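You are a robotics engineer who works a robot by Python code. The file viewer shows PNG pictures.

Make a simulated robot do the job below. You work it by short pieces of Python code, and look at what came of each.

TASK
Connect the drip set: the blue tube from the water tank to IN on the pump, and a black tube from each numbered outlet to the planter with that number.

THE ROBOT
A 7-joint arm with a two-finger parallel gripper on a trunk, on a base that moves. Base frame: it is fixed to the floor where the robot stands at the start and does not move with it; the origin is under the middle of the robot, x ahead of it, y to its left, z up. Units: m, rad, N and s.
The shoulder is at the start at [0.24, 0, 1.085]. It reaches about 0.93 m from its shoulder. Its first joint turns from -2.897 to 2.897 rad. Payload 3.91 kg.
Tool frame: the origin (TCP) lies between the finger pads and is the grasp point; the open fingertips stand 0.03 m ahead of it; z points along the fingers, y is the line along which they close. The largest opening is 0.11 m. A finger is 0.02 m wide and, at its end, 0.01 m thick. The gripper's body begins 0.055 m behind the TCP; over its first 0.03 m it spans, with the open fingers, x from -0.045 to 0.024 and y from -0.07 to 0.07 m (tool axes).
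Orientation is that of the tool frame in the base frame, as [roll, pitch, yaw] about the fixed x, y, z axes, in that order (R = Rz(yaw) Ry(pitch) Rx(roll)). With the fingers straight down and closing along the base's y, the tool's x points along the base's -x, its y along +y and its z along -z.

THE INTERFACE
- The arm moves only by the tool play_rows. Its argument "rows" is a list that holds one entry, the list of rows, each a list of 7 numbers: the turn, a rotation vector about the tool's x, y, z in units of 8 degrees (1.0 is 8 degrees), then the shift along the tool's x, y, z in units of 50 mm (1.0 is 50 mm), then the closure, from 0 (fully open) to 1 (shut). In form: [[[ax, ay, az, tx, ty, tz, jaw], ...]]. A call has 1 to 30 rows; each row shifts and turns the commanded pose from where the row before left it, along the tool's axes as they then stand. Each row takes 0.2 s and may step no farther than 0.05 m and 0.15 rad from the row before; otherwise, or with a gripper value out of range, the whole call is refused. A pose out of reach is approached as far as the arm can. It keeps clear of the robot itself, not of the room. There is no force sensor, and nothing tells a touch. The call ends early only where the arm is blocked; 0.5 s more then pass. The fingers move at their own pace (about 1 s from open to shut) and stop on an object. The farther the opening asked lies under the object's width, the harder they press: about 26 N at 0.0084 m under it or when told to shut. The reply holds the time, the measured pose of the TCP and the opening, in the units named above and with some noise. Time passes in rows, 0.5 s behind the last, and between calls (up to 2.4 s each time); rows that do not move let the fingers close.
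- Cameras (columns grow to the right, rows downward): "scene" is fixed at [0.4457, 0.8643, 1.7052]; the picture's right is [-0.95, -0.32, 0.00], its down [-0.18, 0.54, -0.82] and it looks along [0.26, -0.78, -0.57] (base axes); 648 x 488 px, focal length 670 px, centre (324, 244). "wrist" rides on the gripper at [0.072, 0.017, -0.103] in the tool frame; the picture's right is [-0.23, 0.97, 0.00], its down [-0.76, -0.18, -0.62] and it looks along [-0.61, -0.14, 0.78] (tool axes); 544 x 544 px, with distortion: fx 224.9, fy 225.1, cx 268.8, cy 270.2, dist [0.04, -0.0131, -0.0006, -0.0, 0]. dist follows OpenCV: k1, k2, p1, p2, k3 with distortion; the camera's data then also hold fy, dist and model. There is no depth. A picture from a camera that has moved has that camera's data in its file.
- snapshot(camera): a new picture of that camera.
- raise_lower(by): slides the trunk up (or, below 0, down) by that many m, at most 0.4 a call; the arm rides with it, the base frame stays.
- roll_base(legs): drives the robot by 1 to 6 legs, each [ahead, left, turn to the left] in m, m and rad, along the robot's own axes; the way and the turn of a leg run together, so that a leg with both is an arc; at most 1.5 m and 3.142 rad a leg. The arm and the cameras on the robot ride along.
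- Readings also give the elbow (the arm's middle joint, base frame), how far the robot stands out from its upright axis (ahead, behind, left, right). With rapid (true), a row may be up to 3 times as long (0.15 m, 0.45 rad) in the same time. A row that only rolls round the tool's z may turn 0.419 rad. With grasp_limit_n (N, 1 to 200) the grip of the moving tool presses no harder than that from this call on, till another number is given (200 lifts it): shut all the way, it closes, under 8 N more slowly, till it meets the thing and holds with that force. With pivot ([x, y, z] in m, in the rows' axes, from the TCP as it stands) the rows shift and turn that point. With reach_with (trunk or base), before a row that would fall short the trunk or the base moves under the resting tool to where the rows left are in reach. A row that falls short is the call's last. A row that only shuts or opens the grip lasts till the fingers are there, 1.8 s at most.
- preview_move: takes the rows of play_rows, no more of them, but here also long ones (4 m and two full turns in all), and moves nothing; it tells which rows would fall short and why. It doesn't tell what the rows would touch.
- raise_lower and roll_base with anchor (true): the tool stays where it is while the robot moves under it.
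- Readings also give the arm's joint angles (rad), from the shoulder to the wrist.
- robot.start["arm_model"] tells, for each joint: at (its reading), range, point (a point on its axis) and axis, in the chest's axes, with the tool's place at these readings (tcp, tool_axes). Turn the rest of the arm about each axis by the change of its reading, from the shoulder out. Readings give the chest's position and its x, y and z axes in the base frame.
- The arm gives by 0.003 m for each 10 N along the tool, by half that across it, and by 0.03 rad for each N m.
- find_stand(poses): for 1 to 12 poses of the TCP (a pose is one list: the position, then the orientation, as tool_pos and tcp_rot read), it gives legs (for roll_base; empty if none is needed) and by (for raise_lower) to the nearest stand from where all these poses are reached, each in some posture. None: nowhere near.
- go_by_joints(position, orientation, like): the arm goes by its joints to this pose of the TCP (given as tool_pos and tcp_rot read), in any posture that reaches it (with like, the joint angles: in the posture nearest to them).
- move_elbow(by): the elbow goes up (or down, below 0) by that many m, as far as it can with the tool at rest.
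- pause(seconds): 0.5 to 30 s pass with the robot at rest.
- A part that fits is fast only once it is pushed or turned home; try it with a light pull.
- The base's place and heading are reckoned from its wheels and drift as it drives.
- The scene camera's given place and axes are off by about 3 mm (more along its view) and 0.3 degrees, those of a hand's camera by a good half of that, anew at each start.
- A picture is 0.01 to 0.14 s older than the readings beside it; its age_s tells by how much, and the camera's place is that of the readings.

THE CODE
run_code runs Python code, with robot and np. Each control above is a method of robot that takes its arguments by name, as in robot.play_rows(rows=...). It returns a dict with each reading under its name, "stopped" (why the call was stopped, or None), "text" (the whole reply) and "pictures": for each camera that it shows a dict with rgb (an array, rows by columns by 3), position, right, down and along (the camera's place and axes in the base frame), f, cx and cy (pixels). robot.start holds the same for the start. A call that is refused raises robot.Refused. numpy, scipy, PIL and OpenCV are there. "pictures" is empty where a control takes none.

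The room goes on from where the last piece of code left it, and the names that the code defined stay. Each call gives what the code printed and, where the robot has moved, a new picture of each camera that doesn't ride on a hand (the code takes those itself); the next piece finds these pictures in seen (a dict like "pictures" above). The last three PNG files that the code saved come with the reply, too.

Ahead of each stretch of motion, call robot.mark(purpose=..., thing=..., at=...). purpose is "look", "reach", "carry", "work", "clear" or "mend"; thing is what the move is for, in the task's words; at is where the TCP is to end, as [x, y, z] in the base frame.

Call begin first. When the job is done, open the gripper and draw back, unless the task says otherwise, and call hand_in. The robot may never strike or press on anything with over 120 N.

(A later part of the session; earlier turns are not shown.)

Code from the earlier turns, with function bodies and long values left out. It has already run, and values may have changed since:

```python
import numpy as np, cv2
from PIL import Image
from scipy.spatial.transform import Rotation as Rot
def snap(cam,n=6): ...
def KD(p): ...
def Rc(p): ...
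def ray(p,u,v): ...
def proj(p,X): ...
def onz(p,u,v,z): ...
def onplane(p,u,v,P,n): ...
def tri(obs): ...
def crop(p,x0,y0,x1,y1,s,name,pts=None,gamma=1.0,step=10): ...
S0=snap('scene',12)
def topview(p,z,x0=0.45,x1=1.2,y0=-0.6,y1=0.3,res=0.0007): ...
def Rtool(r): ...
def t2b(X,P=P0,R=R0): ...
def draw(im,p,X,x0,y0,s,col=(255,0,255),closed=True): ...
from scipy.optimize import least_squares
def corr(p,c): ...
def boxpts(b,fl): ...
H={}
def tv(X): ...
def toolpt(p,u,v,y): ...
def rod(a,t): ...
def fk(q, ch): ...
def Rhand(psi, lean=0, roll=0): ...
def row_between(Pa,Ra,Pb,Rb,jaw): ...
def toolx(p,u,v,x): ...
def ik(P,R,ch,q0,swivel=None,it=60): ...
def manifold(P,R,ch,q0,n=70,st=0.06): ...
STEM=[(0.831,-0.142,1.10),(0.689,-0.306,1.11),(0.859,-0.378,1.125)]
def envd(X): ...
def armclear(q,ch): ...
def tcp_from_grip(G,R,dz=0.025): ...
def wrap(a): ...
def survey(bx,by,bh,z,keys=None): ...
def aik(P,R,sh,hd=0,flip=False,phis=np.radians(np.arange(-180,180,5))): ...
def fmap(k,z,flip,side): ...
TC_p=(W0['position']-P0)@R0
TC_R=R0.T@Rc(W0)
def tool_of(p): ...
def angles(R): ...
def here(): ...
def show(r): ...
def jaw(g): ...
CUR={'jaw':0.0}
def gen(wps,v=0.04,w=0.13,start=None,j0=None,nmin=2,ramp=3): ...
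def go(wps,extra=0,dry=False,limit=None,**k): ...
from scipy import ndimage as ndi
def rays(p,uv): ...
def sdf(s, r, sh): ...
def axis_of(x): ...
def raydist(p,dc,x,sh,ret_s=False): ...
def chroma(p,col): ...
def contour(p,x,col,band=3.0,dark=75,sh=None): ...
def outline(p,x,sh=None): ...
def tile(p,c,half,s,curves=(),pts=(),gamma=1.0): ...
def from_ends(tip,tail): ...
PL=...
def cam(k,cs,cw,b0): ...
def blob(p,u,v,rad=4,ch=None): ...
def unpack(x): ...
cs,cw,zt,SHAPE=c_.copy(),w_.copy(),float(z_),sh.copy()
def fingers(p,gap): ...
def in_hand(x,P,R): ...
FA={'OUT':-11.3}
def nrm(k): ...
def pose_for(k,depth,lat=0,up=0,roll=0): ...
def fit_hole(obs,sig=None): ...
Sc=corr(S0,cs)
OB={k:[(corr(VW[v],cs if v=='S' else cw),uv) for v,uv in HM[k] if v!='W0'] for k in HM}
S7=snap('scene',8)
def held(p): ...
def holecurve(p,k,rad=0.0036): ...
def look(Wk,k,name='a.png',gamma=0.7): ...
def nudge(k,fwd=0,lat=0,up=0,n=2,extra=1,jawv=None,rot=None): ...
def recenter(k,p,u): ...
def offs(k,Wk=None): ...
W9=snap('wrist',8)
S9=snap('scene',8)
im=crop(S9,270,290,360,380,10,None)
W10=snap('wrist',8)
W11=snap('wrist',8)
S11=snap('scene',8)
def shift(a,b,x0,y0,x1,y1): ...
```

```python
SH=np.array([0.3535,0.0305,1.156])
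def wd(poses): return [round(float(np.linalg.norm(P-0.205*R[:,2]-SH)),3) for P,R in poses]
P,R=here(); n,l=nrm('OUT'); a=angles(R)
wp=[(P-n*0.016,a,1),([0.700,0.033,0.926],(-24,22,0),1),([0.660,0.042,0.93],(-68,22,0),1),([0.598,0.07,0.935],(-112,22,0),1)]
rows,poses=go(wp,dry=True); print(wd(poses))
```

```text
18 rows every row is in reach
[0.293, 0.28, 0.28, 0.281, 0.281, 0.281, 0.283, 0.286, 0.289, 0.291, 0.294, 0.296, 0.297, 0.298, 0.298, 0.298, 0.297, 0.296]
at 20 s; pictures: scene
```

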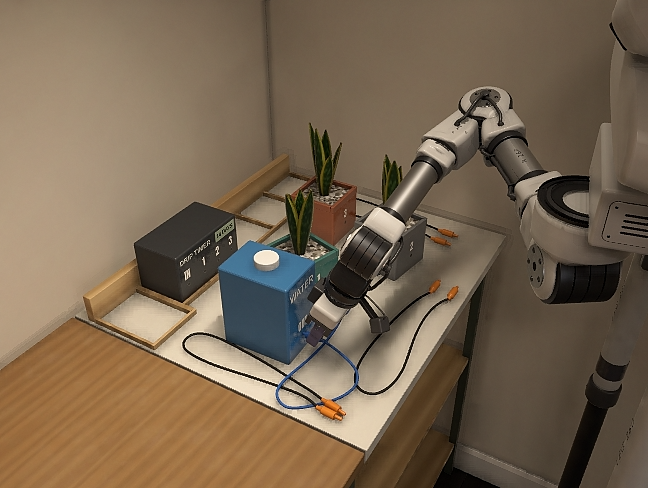

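```python
def go(wps,extra=0,dry=False,pre=None,check=True,**k):
    """pre: list of (base-frame shift, jaw) rows run first, without turning"""
    P,R=k.pop('start',None) or here(); r0=[]; j=CUR['jaw']
    for d,j in (pre or []):
        r0.append([0,0,0,*map(float,R.T@np.array(d)/0.05),float(j)]); P=P+np.array(d)
    rows,poses,X=gen(wps,start=(P,R),j0=j,**k); rows=r0+rows
    rows+= [[0,0,0,0,0,0,rows[-1][6]]]*extra
    txt=robot.preview_move(rows=[rows[:30]])['text']
    if dry or (check and 'every row is in reach' not in txt):
        print(len(rows),'rows',txt,wd(poses))
        if not dry: raise RuntimeError('not in reach')
        return rows,poses
    for i in range(0,len(rows),30):
        r=robot.play_rows(rows=[rows[i:i+30]])
        if r['stopped'] or 'out of reach' in r['text']: print(r['text']); break
    CUR['jaw']=rows[-1][6]; CUR['psi']=X[-1][3]; CUR['goal']=poses[-1]
    show(r); P,R=here(); print('  n',len(rows),'err mm',(P-poses[-1][0])*1000,'deg',np.degrees(Rot.from_matrix(R@poses[-1][1].T).as_rotvec()))
    return r
robot.mark(purpose='mend',thing='blue tube',at=[0.598,0.07,0.935])
r=go(wp[1:],pre=[(-n*0.005,1),(-n*0.007,1)],ramp=2.5)
W12=snap('wrist',4); S12=snap('scene',6)
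Image.fromarray(W12['rgb'][:400]).resize((1088,800),Image.BICUBIC).save('a.png')
crop(S12,240,250,480,450,6,'b.png')
```

```text
t 24.1 stop None | P [0.596  0.0709 0.9368] ang [-111.77   21.92   -0.43] read [0.5963, 0.0717, 0.9357] gap 0.0126 
  q [0.831, 1.756, -1.745, 2.494, -1.424, 1.66, 0.443] elbow [0.6205, -0.2073, 1.2161] chest [0.2539, 0.0301, 1.156]
  n 19 err mm [-2.0008  0.8623  1.8497] deg [0.2366 0.3644 0.2261]
at 24 s; pictures: scene, a.png, b.png
```

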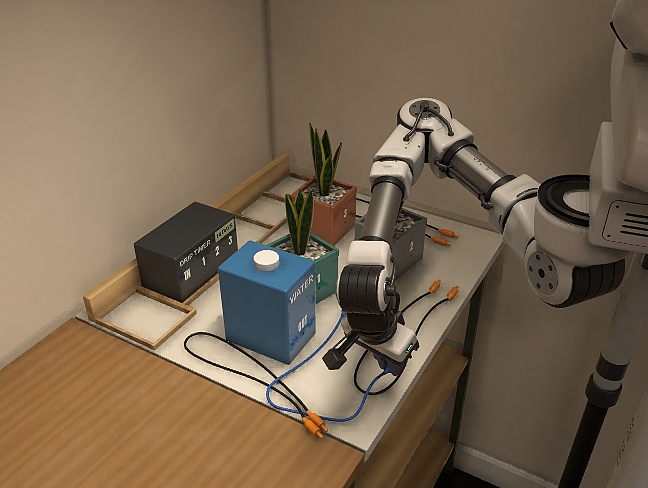

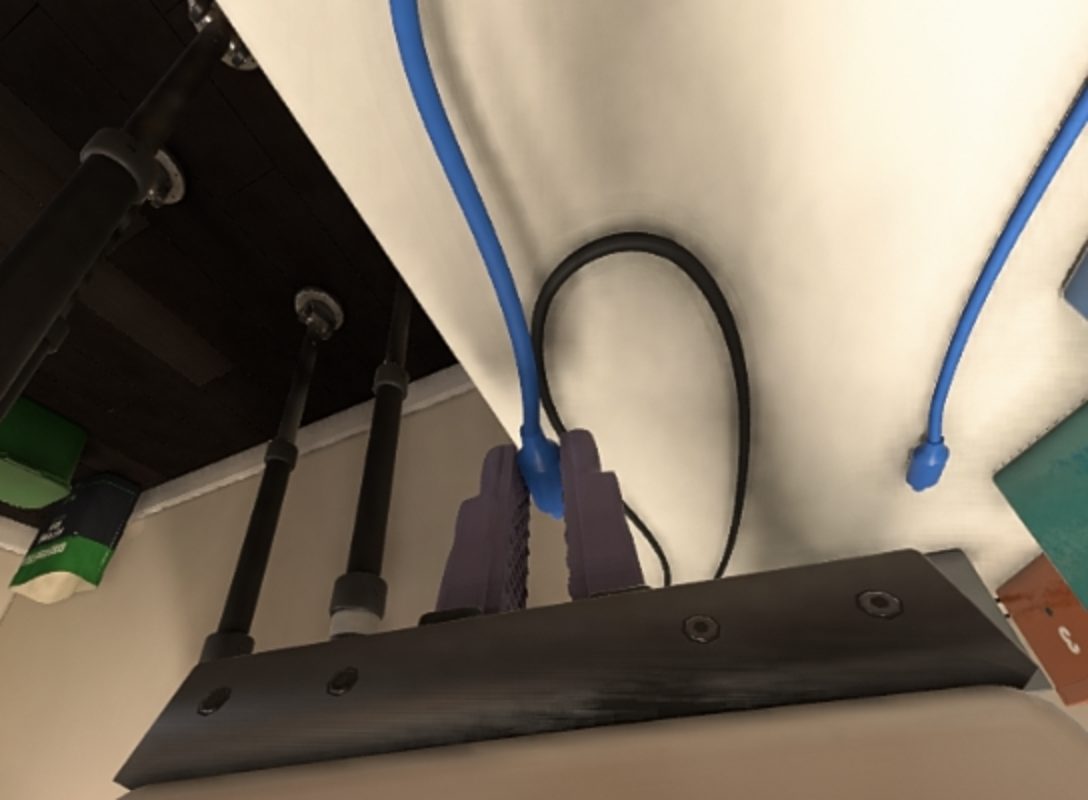

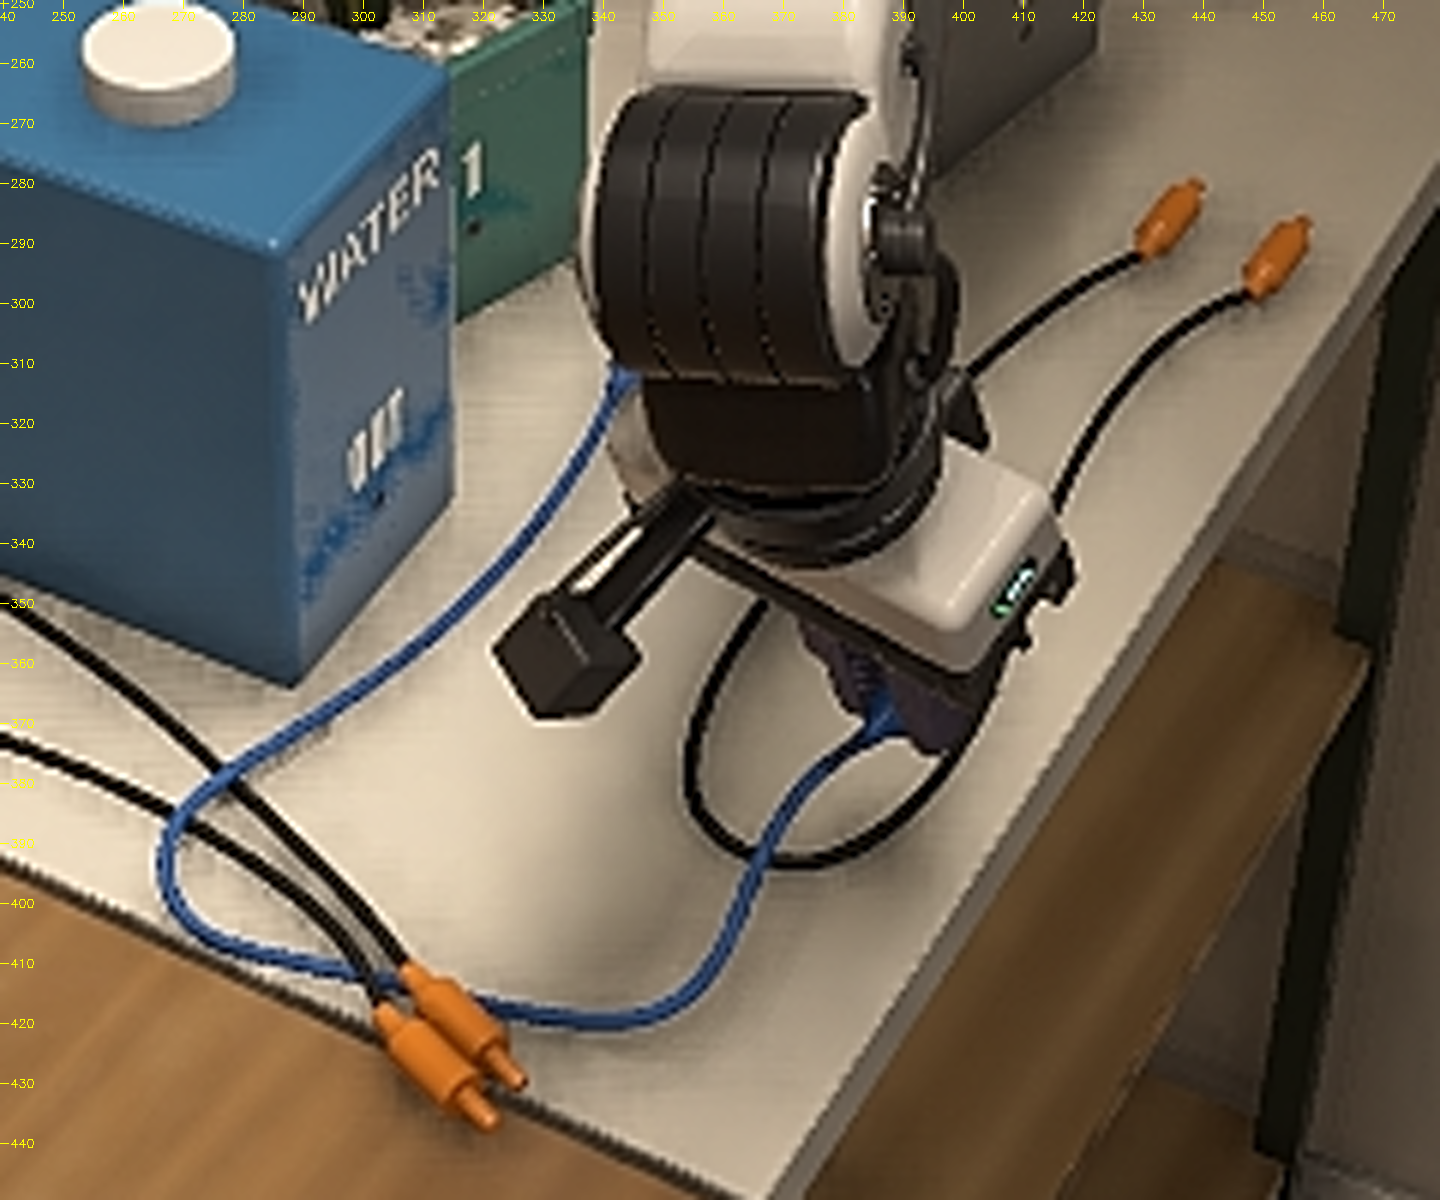

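```python
# h3 is visible from here: keep the observation
w12=corr(W12,cw); print('h3',proj(w12,H['h3']),blob(W12,523.5,305,4))
OB['h3']=[(Sc,blob(S0,344.8,221.4,2)),(w12,blob(W12,523.5,305,4))]; H['h3']=fit_hole(OB['h3'])
A=(-95,22,0); Pd=np.array([0.696,0.008,0.8925])
robot.mark(purpose='mend',thing='blue tube',at=[float(i) for i in Pd])
r=go([([0.665,0.025,0.93],(-100,22,0),1),(Pd+[-0.002,0,0.012],A,1),(Pd,A,1)],v=0.03)
r=robot.play_rows(rows=[[[0,0,0,0,0,0,jaw(0.028)]]]); CUR['jaw']=jaw(0.028); show(r)
W13=snap('wrist',4); S13=snap('scene',6)
Image.fromarray(W13['rgb'][:400]).resize((1088,800),Image.BICUBIC).save('a.png')
crop(S13,240,250,480,450,5,'b.png')
```

```text
h3 [[524.5936 302.3753]] [524.0354 305.228 ]
  hole [ 0.8029 -0.3654  0.8974] sd [0.6148 1.7637 0.6417] res [array([0.24, 0.01]), array([ 0.1 , -0.07])]
t 25.9 stop None | P [0.6961 0.0072 0.8916] ang [-94.75  22.15   0.38] read [0.6967, 0.0067, 0.8919] gap 0.0126 
  q [0.93, 1.747, -1.888, 2.292, -1.705, 1.599, -0.129] elbow [0.5938, -0.236, 1.2119] chest [0.254, 0.0302, 1.1559]
  n 8 err mm [ 0.1022 -0.7549 -0.8619] deg [-0.1866 -0.3662  0.2472]
t 26.7 stop None | P [0.696  0.0074 0.8918] ang [-94.75  22.13   0.4 ] read [0.6966, 0.0068, 0.892] gap 0.0277 
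  q [0.93, 1.747, -1.887, 2.292, -1.705, 1.599, -0.129] elbow [0.5938, -0.236, 1.2119] chest [0.2539, 0.0302, 1.156]
at 27 s; pictures: scene, a.png, b.png
```

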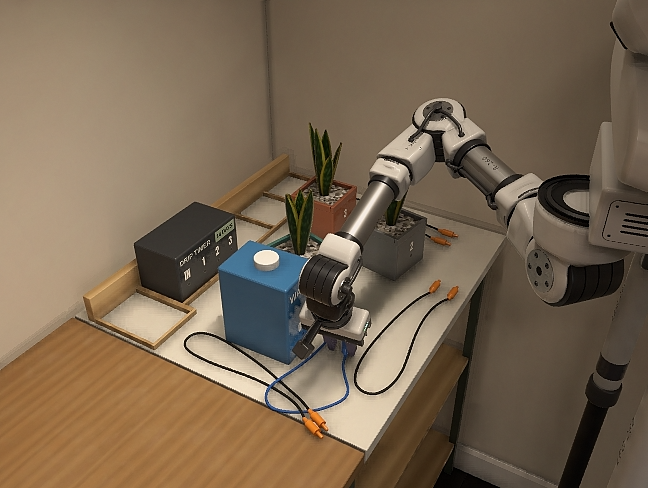

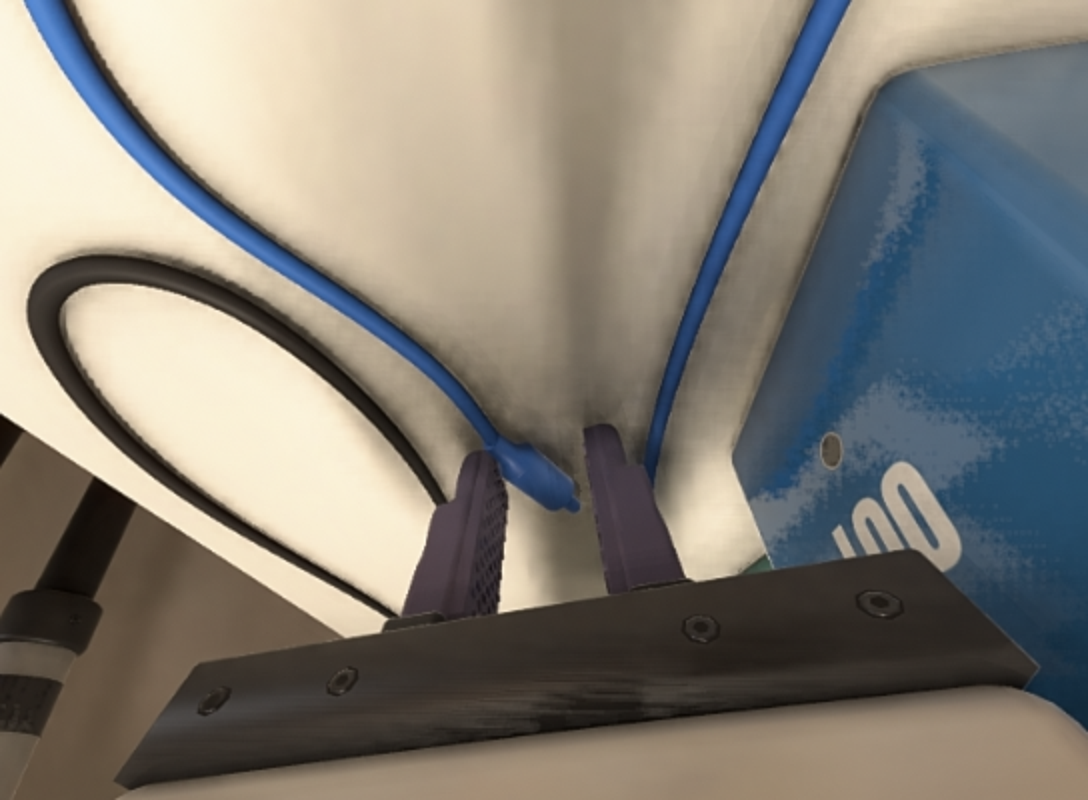

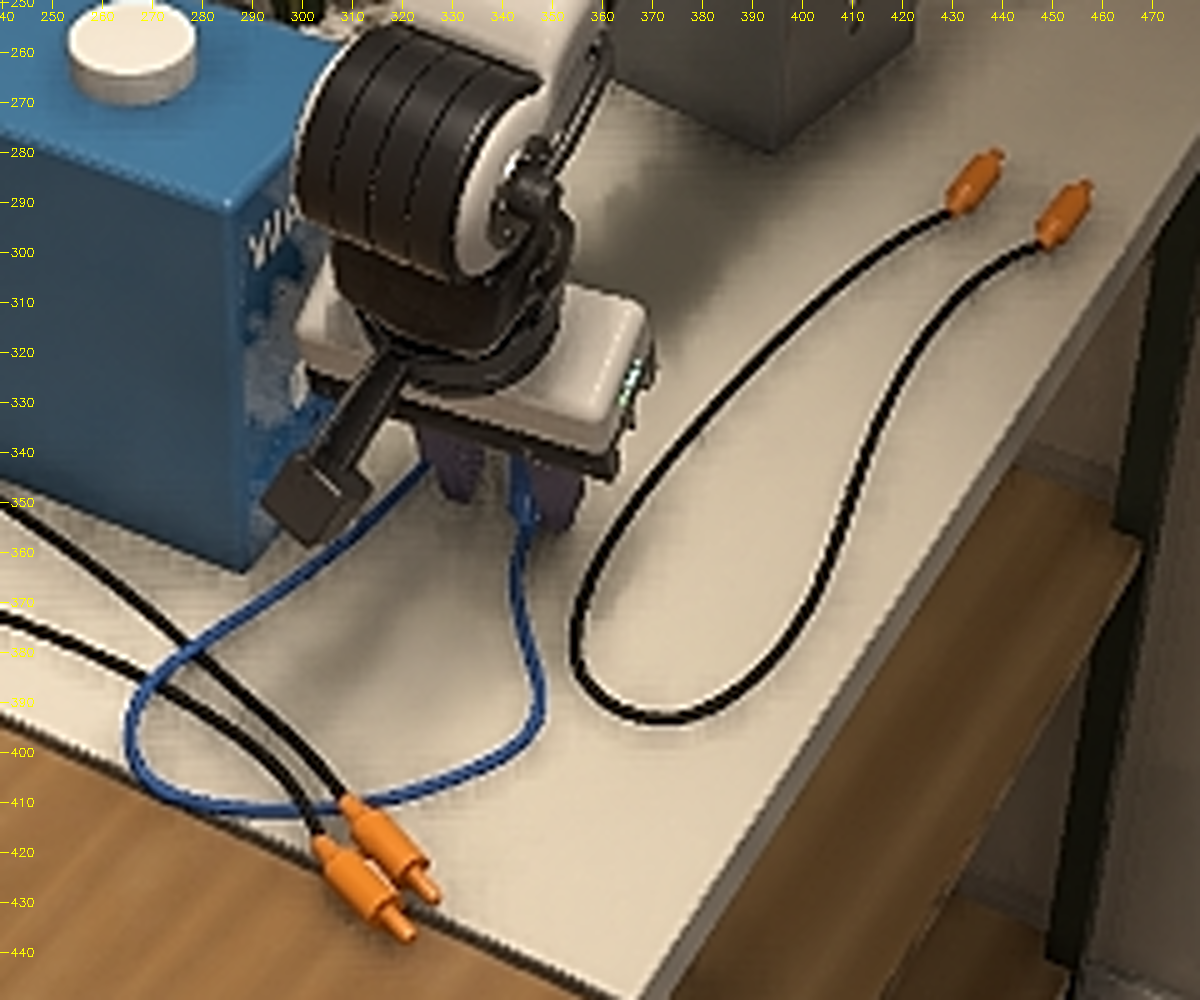

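```python
def boxsurf(x0,x1,y0,y1,z0,z1,st=0.008):
    g=[np.linspace(a,b,max(2,int((b-a)/st)+2)) for a,b in((x0,x1),(y0,y1),(z0,z1))]
    return np.stack(np.meshgrid(*g),-1).reshape(-1,3)
def cyl(r,z0,z1):
    t=np.linspace(0,2*np.pi,20); return np.array([[r*np.cos(a),r*np.sin(a),z] for a in t for z in np.linspace(z0,z1,8)])
def camblock():
    B=boxsurf(-.013,.013,-.013,.013,-.028,0.0); return B@TC_R.T+TC_p
HAND={'body':boxsurf(-.024,.024,-.054,.054,-.095,-.055),'box':boxsurf(-.045,-.024,-.017,.017,-.095,-.059),'cam':camblock(),'neck':cyl(.037,-.17,-.095),'wrist':cyl(.052,-.245,-.165)}
def handpts(gap):
    d=dict(HAND); g=gap/2
    d['fing']=np.concatenate([boxsurf(-.01,.01,g,g+.01,.012,.03),boxsurf(-.01,.01,g,g+.018,-.04,.012),boxsurf(-.013,.013,g,g+.018,-.055,-.04)]); d['fing']=np.r_[d['fing'],d['fing']*[1,-1,1]]
    return d
def boxfrom(h,yaw,left,Wd,D,Ht):
    a=np.radians(yaw); l=np.array([-np.sin(a),np.cos(a)]); o=h[:2]+l*left; return np.array([o[0],o[1],a,D,Wd,Ht])
ENV={'tank':boxfrom(H['OUT'],-9.7,.048,.096,.14,.166),'p1':boxfrom(H['h1']-[.002,-.001,0],-26.8,.056,.112,.112,.105),'p2':boxfrom(H['h2']-[.002,-.001,0],-22.4,.056,.112,.112,.105),'p3':boxfrom(H['h3']-[.002,0,0],-13,.056,.112,.112,.105),'pump':np.array([1.034,-.02,-.21,.11,.19,.113])}
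def boxd(X,b):
    u=np.array([np.cos(b[2]),np.sin(b[2])]); v=np.array([-u[1],u[0]]); q=X[:,:2]-b[:2]
    a=np.c_[np.abs(q@u-b[3]/2)-b[3]/2,np.abs(-q@v-b[4]/2)-b[4]/2,X[:,2]-zt-b[5]]
    return np.linalg.norm(np.maximum(a,0),axis=1)+np.minimum(a.max(1),0)
def clear(poses,gap=0.014,thr=0.012):
    out={}
    for i,(P,R) in enumerate(poses):
        for n,pts in handpts(gap).items():
            X=pts@R.T+P; ds={k:boxd(X,b).min() for k,b in ENV.items()}
            ds['wall']=(X[:,0]*.2+X[:,1]*.98+.385).min()
            ds['cap']=np.hypot(np.maximum(np.hypot(X[:,0]-.835,X[:,1]-.004)-.02,0),np.maximum(X[:,2]-1.042,0)).min()
            for j,(x,y,z) in enumerate(STEM):
                rad=0.012+0.022*np.clip((X[:,2]-0.96)/0.11,0,1); ds['leaf%d'%(j+1)]=np.hypot(np.hypot(X[:,0]-x,X[:,1]-y)-rad,0*rad).clip(0)[:0].sum()+np.where(X[:,2]<z,np.hypot(X[:,0]-x,X[:,1]-y)-rad,np.hypot(np.maximum(np.hypot(X[:,0]-x,X[:,1]-y)-rad,0),X[:,2]-z)).min()
            for k,d in ds.items():
                if d<thr and d<out.get((n,k),(9,))[0]: out[n,k]=(round(float(d),4),i)
    print('  clearance:',out or 'all > %g'%thr); return out
xx=PL['b1']; A=(np.degrees(xx[3]),0,8); R=Rhand(*A); G=xx[:3]-axis_of(xx)*0.0175; Pg=tcp_from_grip(G,R,0.026); Ph=Pg-R[:,2]*0.028
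P,Rn=here()
wp=[(P-Rn[:,2]*0.022+[-0.002,0,0.004],(-95,21,1),CUR['jaw']),([0.70,-0.05,0.93],(-95,9,6),CUR['jaw']),(Ph,A,CUR['jaw'])]
rows,poses=go(wp,dry=True,v=0.035); clear(poses+[(Pg,R)],0.028)
```

```text
8 rows every row is in reach [0.358, 0.354, 0.34, 0.333, 0.335, 0.346, 0.357, 0.361]
  clearance: {('body', 'tank'): (0.008, 4), ('body', 'p1'): (0.0076, 8)}
at 27 s; pictures: scene
```

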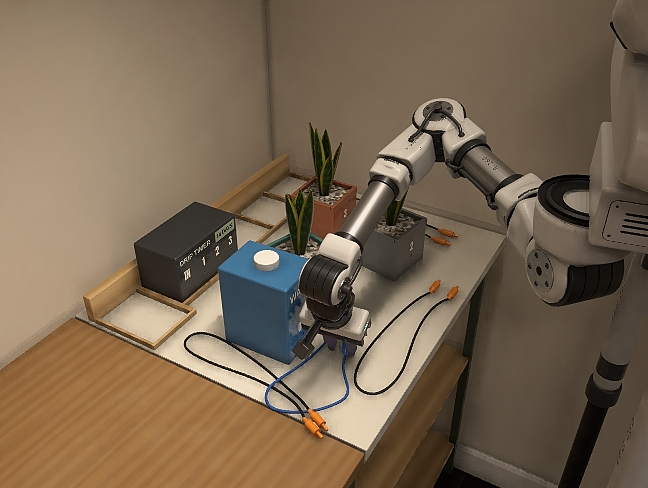

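```python
wp[1]=([0.696,-0.052,0.93],(-95,9,7),CUR['jaw'])
robot.mark(purpose='reach',thing='blue tube',at=[float(i) for i in Pg])
r=go(wp,v=0.035)
W14=snap('wrist',8)
def fitplug(views,x0,col,free_z=False,bands=(8,3,1.5),pitch_sd=0.02,z0=None,z_sd=0.0004,dark=75):
    x=np.array(x0,float); z0=zt+0.0067 if z0 is None else z0
    for band in bands:
        CT=[(p,contour(p,x,col,band,dark=dark)) for p in views]; CT=[(p,pts,rays(p,pts)) for p,pts in CT if len(pts)>5]
        def f(y): return np.concatenate([raydist(p,dc,y,SHAPE)/0.5*np.sqrt(min(1,25/len(pts))) for p,pts,dc in CT]+[[(y[2]-z0)/z_sd,y[4]/pitch_sd]])
        so=least_squares(f,x,loss='soft_l1',x_scale=[.001,.001,.001,.03,.03],max_nfev=25); x=so.x
    print('  plug',x[:3],np.round(np.degrees(x[3:]),1),'cost %.1f'%so.cost,[len(c[1]) for c in CT])
    ts=[]
    for p,pts,dc in CT:
        half=36 if 'dist' in p else 18; ts.append(tile(p,proj(p,x[:3]-axis_of(x)*.012)[0],half,576//(2*half),[outline(p,x)],pts,gamma=0.8))
    Image.fromarray(np.hstack(ts)).save('a.png'); return x
xb=fitplug([corr(W14,cw)],PL['b1'],'b'); print(xb-PL['b1'])
Image.fromarray(W14['rgb'][:400]).resize((1088,800),Image.BICUBIC).save('b.png')
```

```text
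t 28.6 stop None | P [ 0.7136 -0.1092  0.9213] ang [-94.97   0.25   7.7 ] read [0.7144, -0.1075, 0.9205] gap 0.0277 
  q [1.515, 1.689, -1.714, 2.293, -1.684, 1.302, -0.691] elbow [0.4098, -0.3255, 1.188] chest [0.2534, 0.0305, 1.1519]
  n 8 err mm [-0.8643 -1.0373  1.7256] deg [-0.2216  0.3175 -0.3709]
  plug [ 0.7214 -0.1245  0.8657] [-94.4  -0.6] cost 4.4 [106]
[0.0009 0.0016 0.0002 0.0041 0.0231]
at 29 s; pictures: scene, a.png, b.png
```

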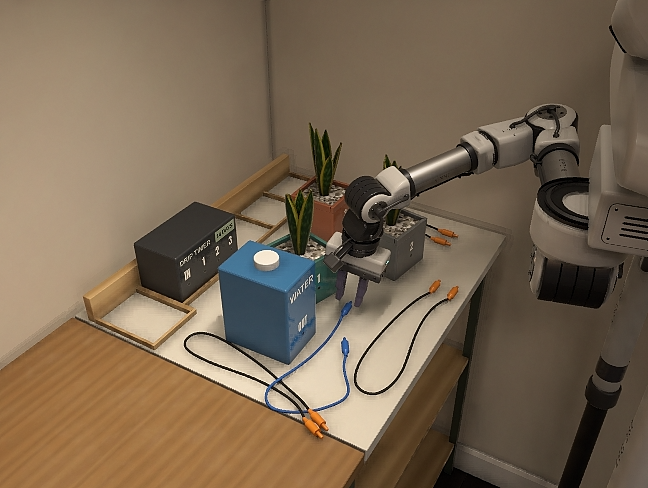

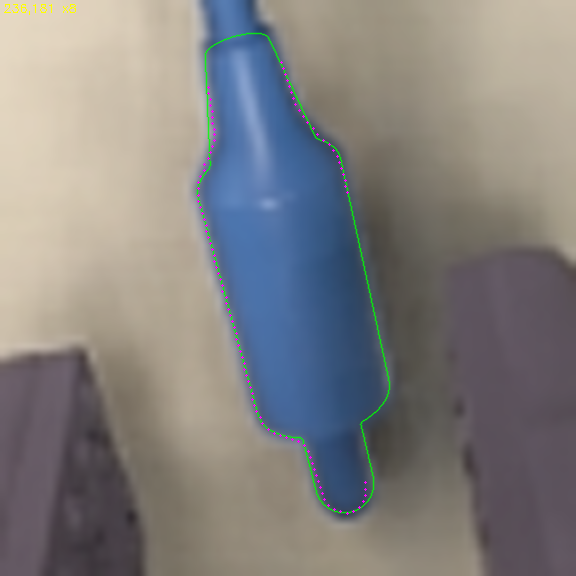

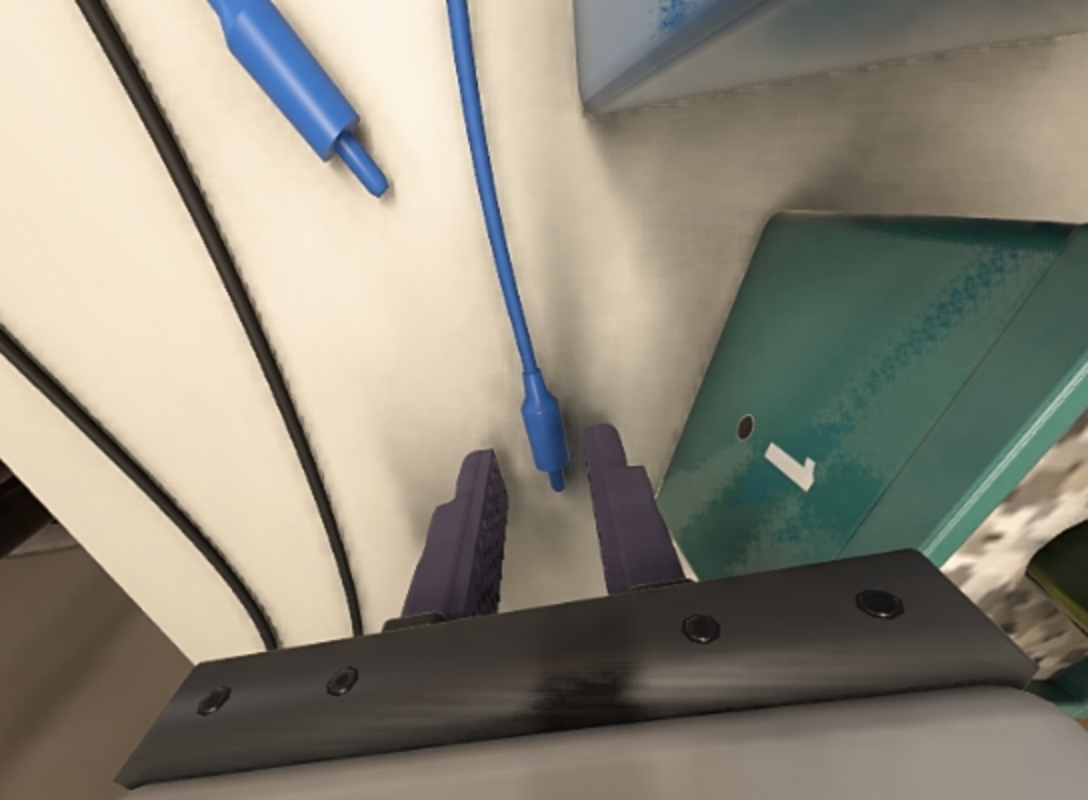

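```python
w14=corr(W14,cw); u=blob(W14,372.3,213.3,8); print(u,proj(w14,H['h1'])); OB['h1'].append((w14,u)); H['h1']=fit_hole(OB['h1'])
e=[onz(w14,u/2-.25,v/2-.25,zt) for u,v in [(658,493),(768,218)]]; print(e,np.degrees(np.arctan2(*(e[1]-e[0])[1::-1]))-90)
def grab(x,lean=0,roll=0,back=0.0175,dz=0.026,psi=None,gap=0.028):
    ps=np.degrees(x[3]); ps+=360*np.round((CUR['psi']-ps)/360)
    A=(ps,lean,roll); R=Rhand(*A); return tcp_from_grip(x[:3]-axis_of(x)*back,R,dz),A
Pg,A=grab(xb,0,8)
r=go([(Pg,A,CUR['jaw'])],v=0.015,ramp=2)
W15=snap('wrist',4)
xb2=fitplug([corr(W15,cw)],xb,'b',bands=(3,1.5)); print(Pg-here()[0])
```

```text
[372.3088 213.3799] [[371.1195 213.66  ]]
  hole [ 0.7822 -0.1189  0.8969] sd [0.4362 0.6766 0.6183] res [array([-0.19, -0.14]), array([-0.05, -0.33]), array([0.62, 0.22]), array([ 0.05, -0.07]), array([-0.77,  0.34])]
[array([ 0.7612, -0.1603,  0.8591]), array([ 0.8095, -0.0729,  0.8591])] -28.903935130079304
t 29.9 stop None | P [ 0.7193 -0.1063  0.8933] ang [-94.31   0.     8.2 ] read [0.7207, -0.1058, 0.8931] gap 0.0284 
  q [1.489, 1.651, -1.782, 2.269, -1.756, 1.267, -0.686] elbow [0.4166, -0.3245, 1.1733] chest [0.253, 0.0306, 1.1522]
  n 4 err mm [0.104  0.5059 1.6503] deg [-0.0152 -0.1985  0.085 ]
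  plug [ 0.7217 -0.1239  0.8656] [-94.2  -2.9] cost 7.5 [84]
[-0.0001 -0.0005 -0.0017]
at 30 s; pictures: scene, a.png
```

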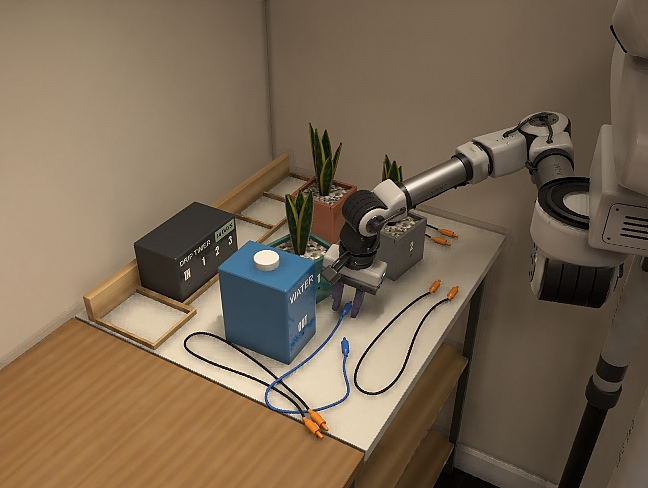

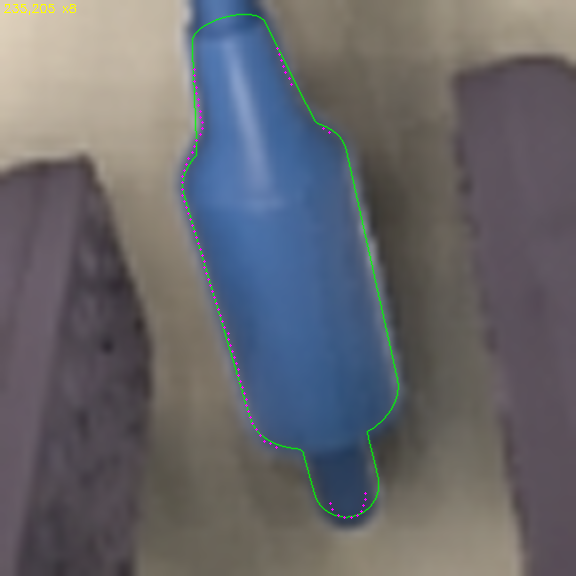

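```python
def close_at(Pg,f=1.0):
    P,R=here(); t=R.T@(Pg-P)*f/0.05
    r=robot.play_rows(rows=[[[0,0,0,*map(float,t),CUR['jaw']],[0,0,0,0,0,0,1.0]]]); CUR['jaw']=1.0; show(r); print('  err',(here()[0]-Pg)*1000); return r
r=close_at(Pg,0.9)
W16=snap('wrist',8)
SHAPE=np.array([0.0031,0.0133,0.0069,0.0250,0.0052,0.0031,0.011])
xh=np.r_[(xb[:2]+xb2[:2])/2,zt+0.0069,xb[3],0]
P,R=tool_of(W16); HS,HA=in_hand(xh,P,R); print(HS,HA)
p=corr(W16,cw); Image.fromarray(np.hstack([tile(p,(272,245),42,9,gamma=.7),tile(p,(272,245),42,9,[outline(p,xh)],gamma=.7)])).save('a.png')
```

```text
t 30.7 stop None | P [ 0.7171 -0.1052  0.8921] ang [-94.35   0.16   7.45] read [0.7185, -0.1075, 0.8909] gap 0.0126 
  q [1.485, 1.651, -1.785, 2.265, -1.749, 1.272, -0.688] elbow [0.4155, -0.3256, 1.1745] chest [0.2534, 0.0301, 1.1529]
  err [-2.0607  1.6359  0.4965]
[-0.0186  0.0024  0.0267] [-1.     -0.0007  0.0027]
at 31 s; pictures: scene, a.png
```

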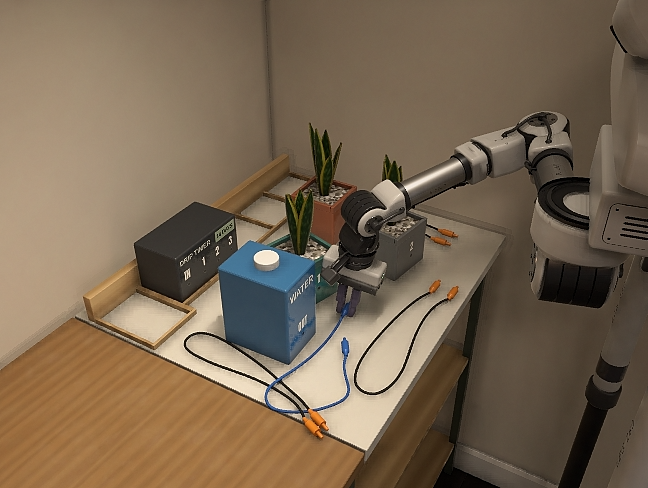

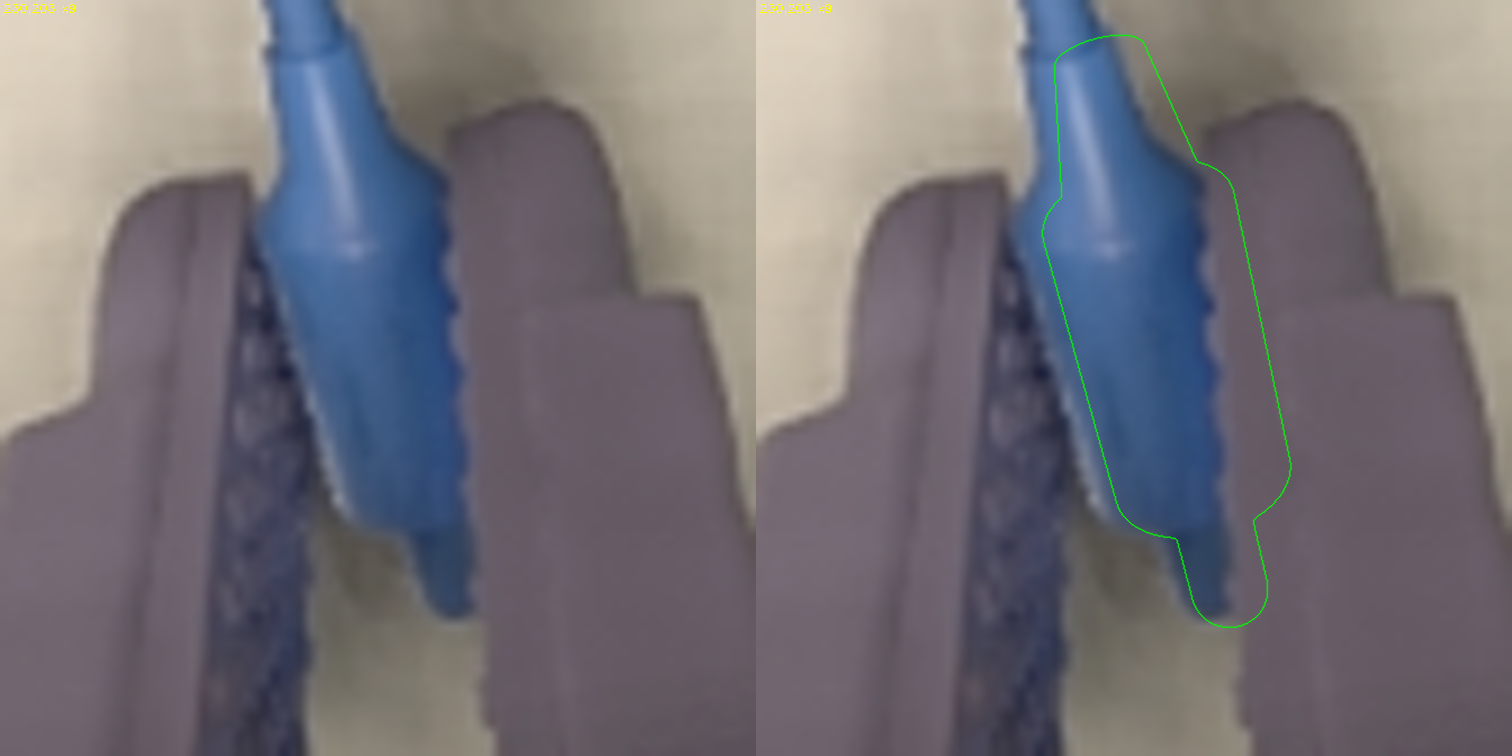

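```python
HS=np.array([-0.0177,0.0004,0.0267]); HA=np.array([-1,0,0.])
P,R=here()
wp=[(P+[-0.004,0.003,0.035],(-94,0,7),1),([0.695,-0.02,1.02],(-72,0,3),1),([0.77,0.10,1.05],(-30,0,0),1),([0.925,0.095,1.02],(-20,0,0),1)]
rows,poses=go(wp,dry=True); clear(poses)
```

```text
17 rows every row is in reach [0.366, 0.361, 0.354, 0.347, 0.343, 0.343, 0.348, 0.358, 0.373, 0.391, 0.415, 0.449, 0.485, 0.521, 0.553, 0.572, 0.579]
  clearance: {('body', 'p1'): (0.0103, 0)}
at 31 s; pictures: scene
```

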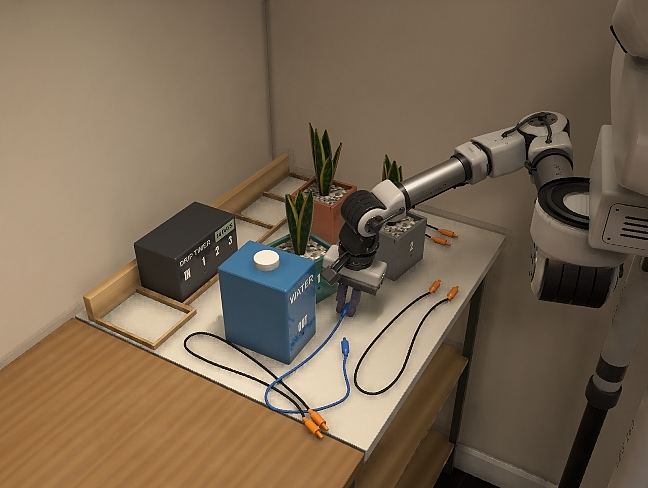

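```python
robot.mark(purpose='carry',thing='blue tube',at=[0.925,0.095,1.02])
r=go(wp)
W17=snap('wrist',8); S17=snap('scene',6)
Image.fromarray((255*(W17['rgb'][:400]/255.)**0.7).astype(np.uint8)).resize((1632,1200),Image.BICUBIC).save('a.png')
crop(S17,120,200,420,450,4,'b.png')
```

```text
t 34.8 stop None | P [0.9264 0.0927 1.019 ] ang [-20.18   0.49   0.74] read [0.9274, 0.093, 1.0195] gap 0.0127 
  q [0.642, 1.737, -1.567, 1.484, -1.408, 1.574, -1.944] elbow [0.6593, -0.1559, 1.2138] chest [0.2542, 0.0299, 1.1536]
  n 17 err mm [ 1.393  -2.2024 -1.047 ] deg [ 0.5218 -0.712  -0.1873]
at 35 s; pictures: scene, a.png, b.png
```

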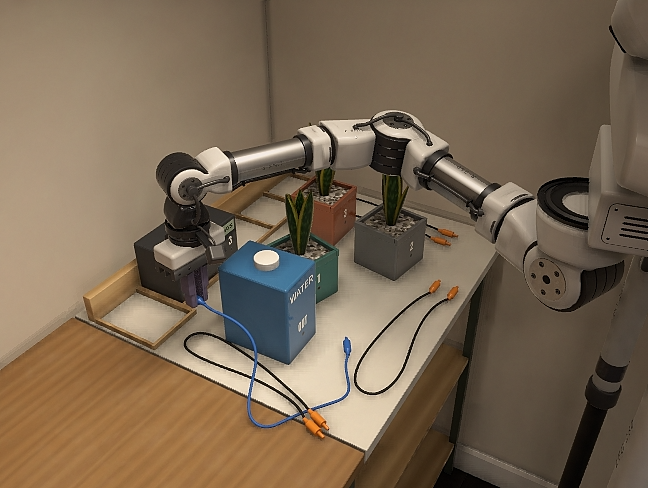

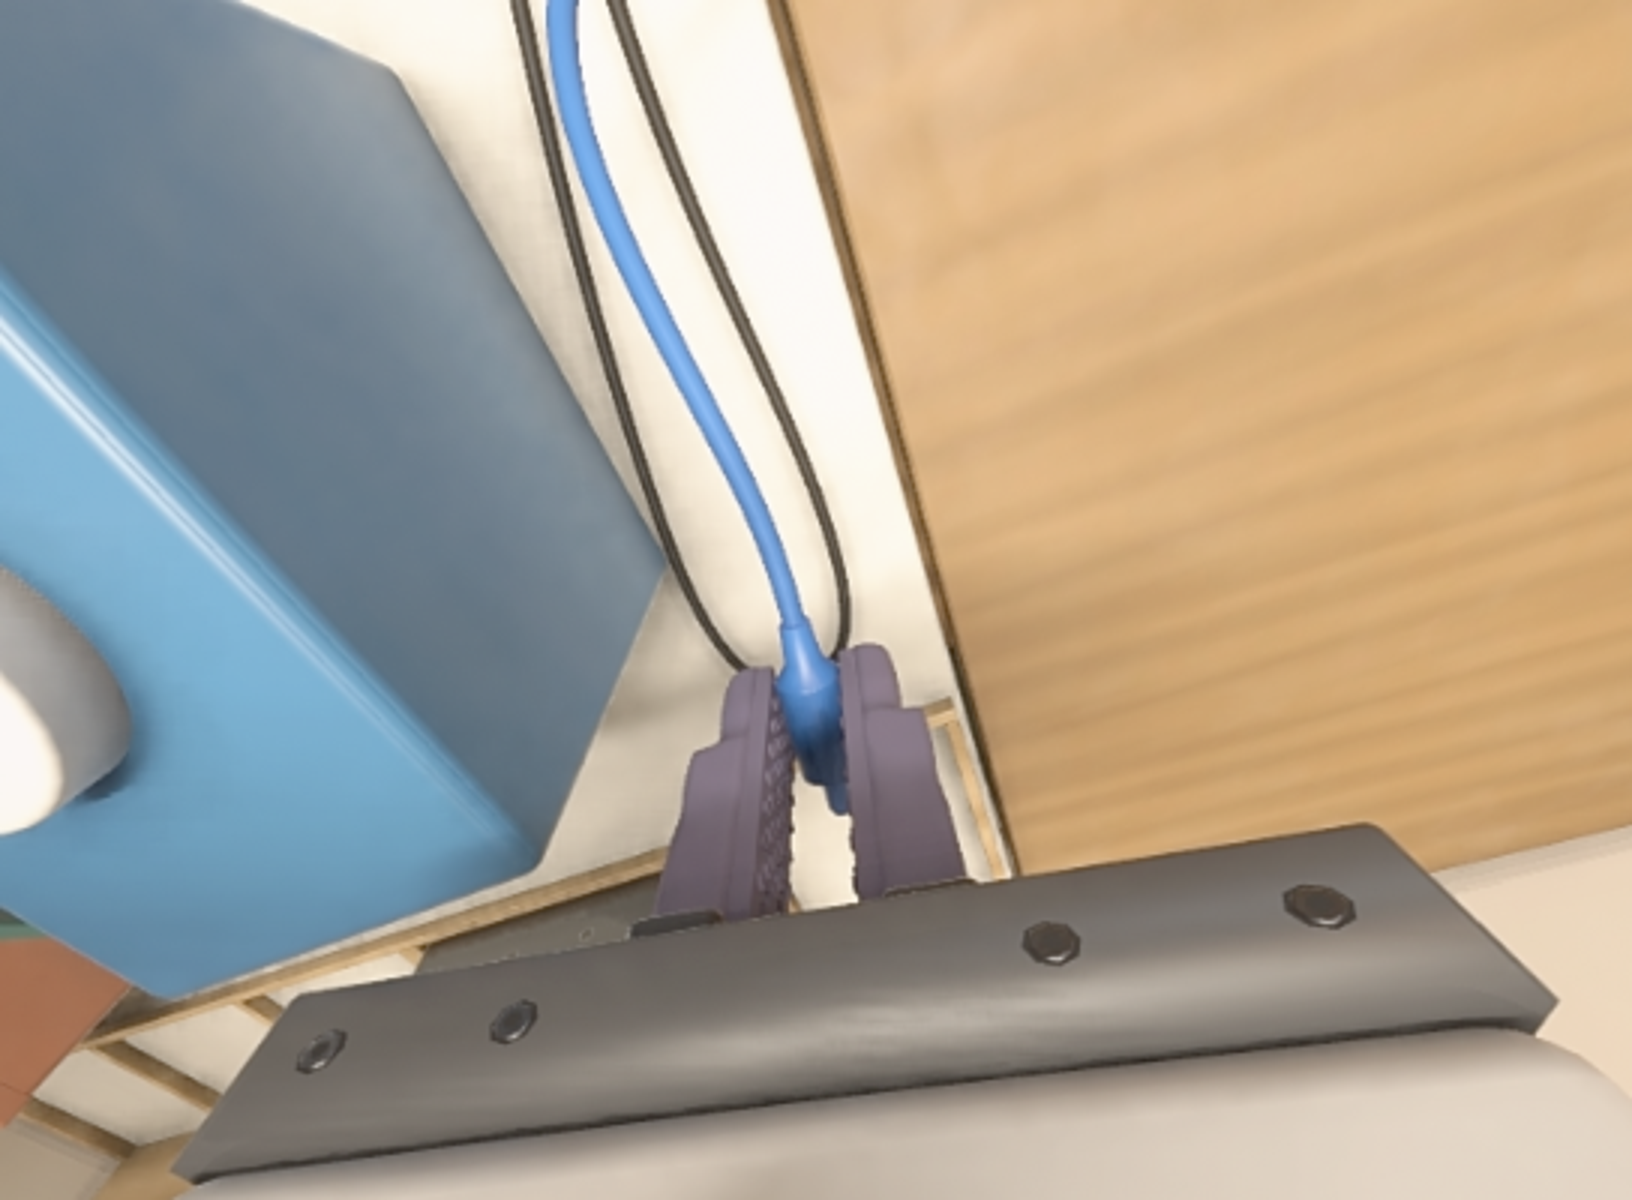

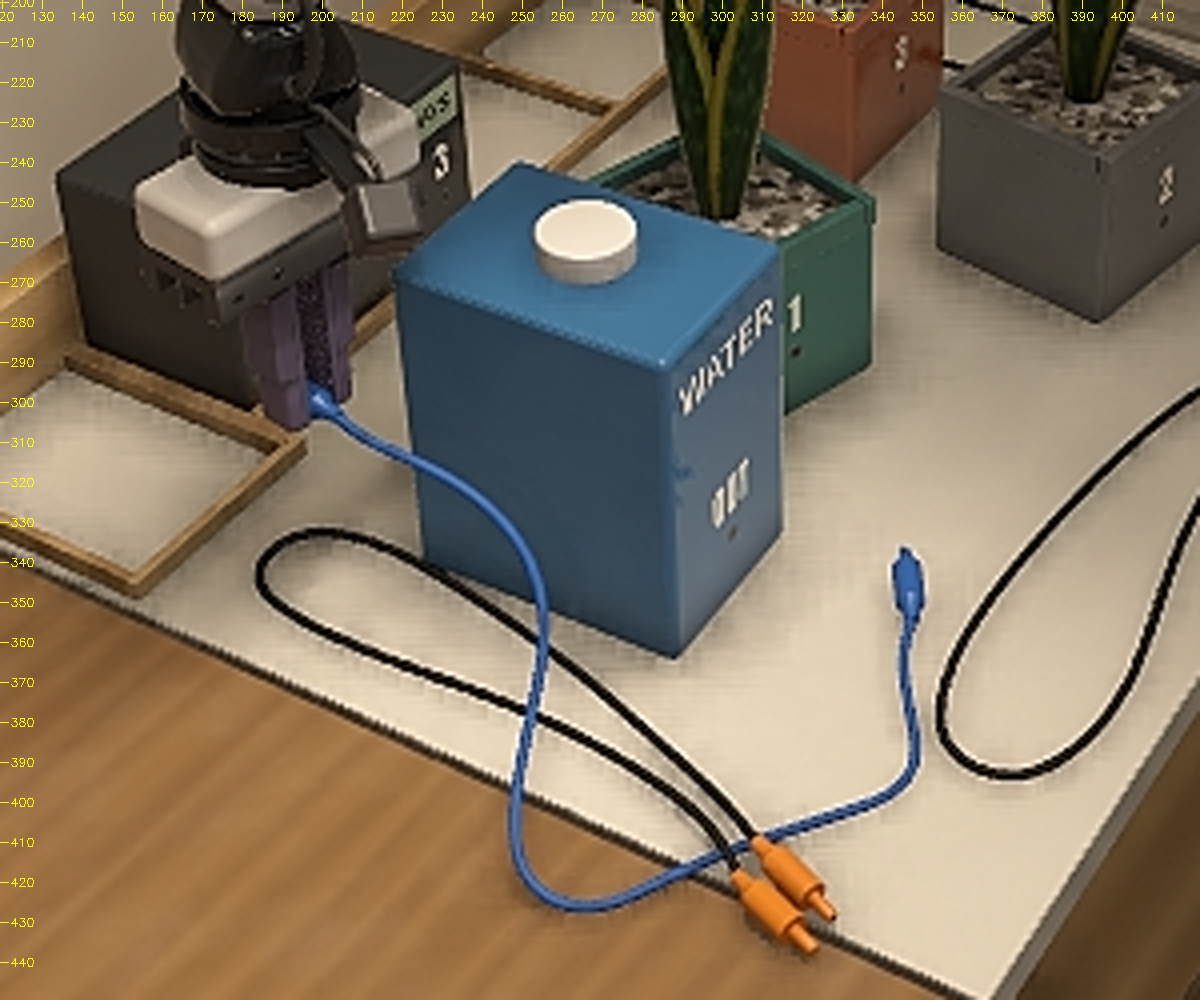

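```python
w17=corr(W17,cw)
def ringfit(p,X,yaw,rad=0.0041,search=3.0,show_=True,mask=None):
    """find the image centre of a port's bright rim by sliding the projected ring"""
    a=np.radians(yaw); l=np.array([-np.sin(a),np.cos(a),0]); t=np.linspace(0,2*np.pi,48,endpoint=False)[:,None]
    c=proj(p,X)[0]; ring=lambda r: proj(p,X+r*(np.cos(t)*l+np.sin(t)*[0,0,1]))-c
    im=ndi.spline_filter(p['rgb'].astype(float).mean(2)); rs=[ring(rad),ring(rad*0.55),ring(rad*1.5)]
    def sc(d):
        v=[ndi.map_coordinates(im,(r+c+d)[:,::-1].T,order=3,prefilter=False) for r in rs]; s=v[0]-(v[1]+v[2])/2
        if mask is not None: s=s[mask(rs[0]+c+d)]
        return np.clip(s,-15,25).mean()
    best=np.zeros(2)
    for st,rg in((0.5,search),(0.1,0.5)):
        g=np.arange(-rg,rg+1e-6,st); cand=[best+[i,j] for i in g for j in g]; best=max(cand,key=sc)
    if show_: print('  ring',c+best,'shift',best,'score %.1f'%sc(best))
    return c+best
Xi=tri([(Sc,188.4,283.3),(w17,195.3,311)]); print(Xi)
ui=ringfit(w17,Xi[0],-12); us=ringfit(Sc,Xi[0],-12,search=1)
OB['IN']=[(Sc,us),(w17,ui)]; H['IN']=fit_hole(OB['IN']); FA['IN']=-12
print('tank rear left top',tri([(Sc,217.3,267.3),(w17,180.5,287.5)]),'rear right top',tri([(Sc,249.5,239.3),(w17,55,332.5)]))
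print('tank base',onz(w17,221.5,187,zt),onz(w17,131,23,zt))
for k,(u,v) in {'tl':(175,258.3),'tr':(234.3,214.5)}.items():
    n,l=nrm('IN'); print(k,onplane(Sc,u,v,H['IN'],n))
zz=0.971; a=onz(Sc,175,258.3,zz); b=onz(Sc,234.3,214.5,zz); print(np.degrees(np.arctan2(*(a-b)[1::-1]))-90)
Image.fromarray(np.hstack([tile(w17,(195,311),24,12,[holecurve(w17,'IN',.0041)],gamma=.6),tile(Sc,(196,277),24,12,[holecurve(Sc,'IN',.0041)],gamma=.5)])).save('a.png')
```

```text
(array([ 1.434 , -0.693 ,  0.3179]), [0.008318930022944634, 0.008318930022945323])
  ring [193.533  310.5785] shift [-2.8 -1.6] score 1.2
  ring [189.876  284.8288] shift [-0.8  0.5] score 1.5
  hole [ 1.5696 -0.9076  0.1197] sd [19.3369 29.8306 27.3809] res [array([1.12, 0.82]), array([1.03, 1.79])]
tank rear left top (array([0.9095, 0.0439, 1.0283]), [0.00032926091882382866, 0.0003292609188238792]) rear right top (array([ 0.894 , -0.057 ,  1.0256]), [0.00014984711856870747, 0.0001498471185685639])
tank base [0.9095 0.0404 0.8591] [0.7761 0.0642 0.8591]
tl [ 1.5826 -0.8466  0.2871]
tr [ 1.5085 -1.1954  0.2849]
-12.368996793857278
at 35 s; pictures: a.png
```

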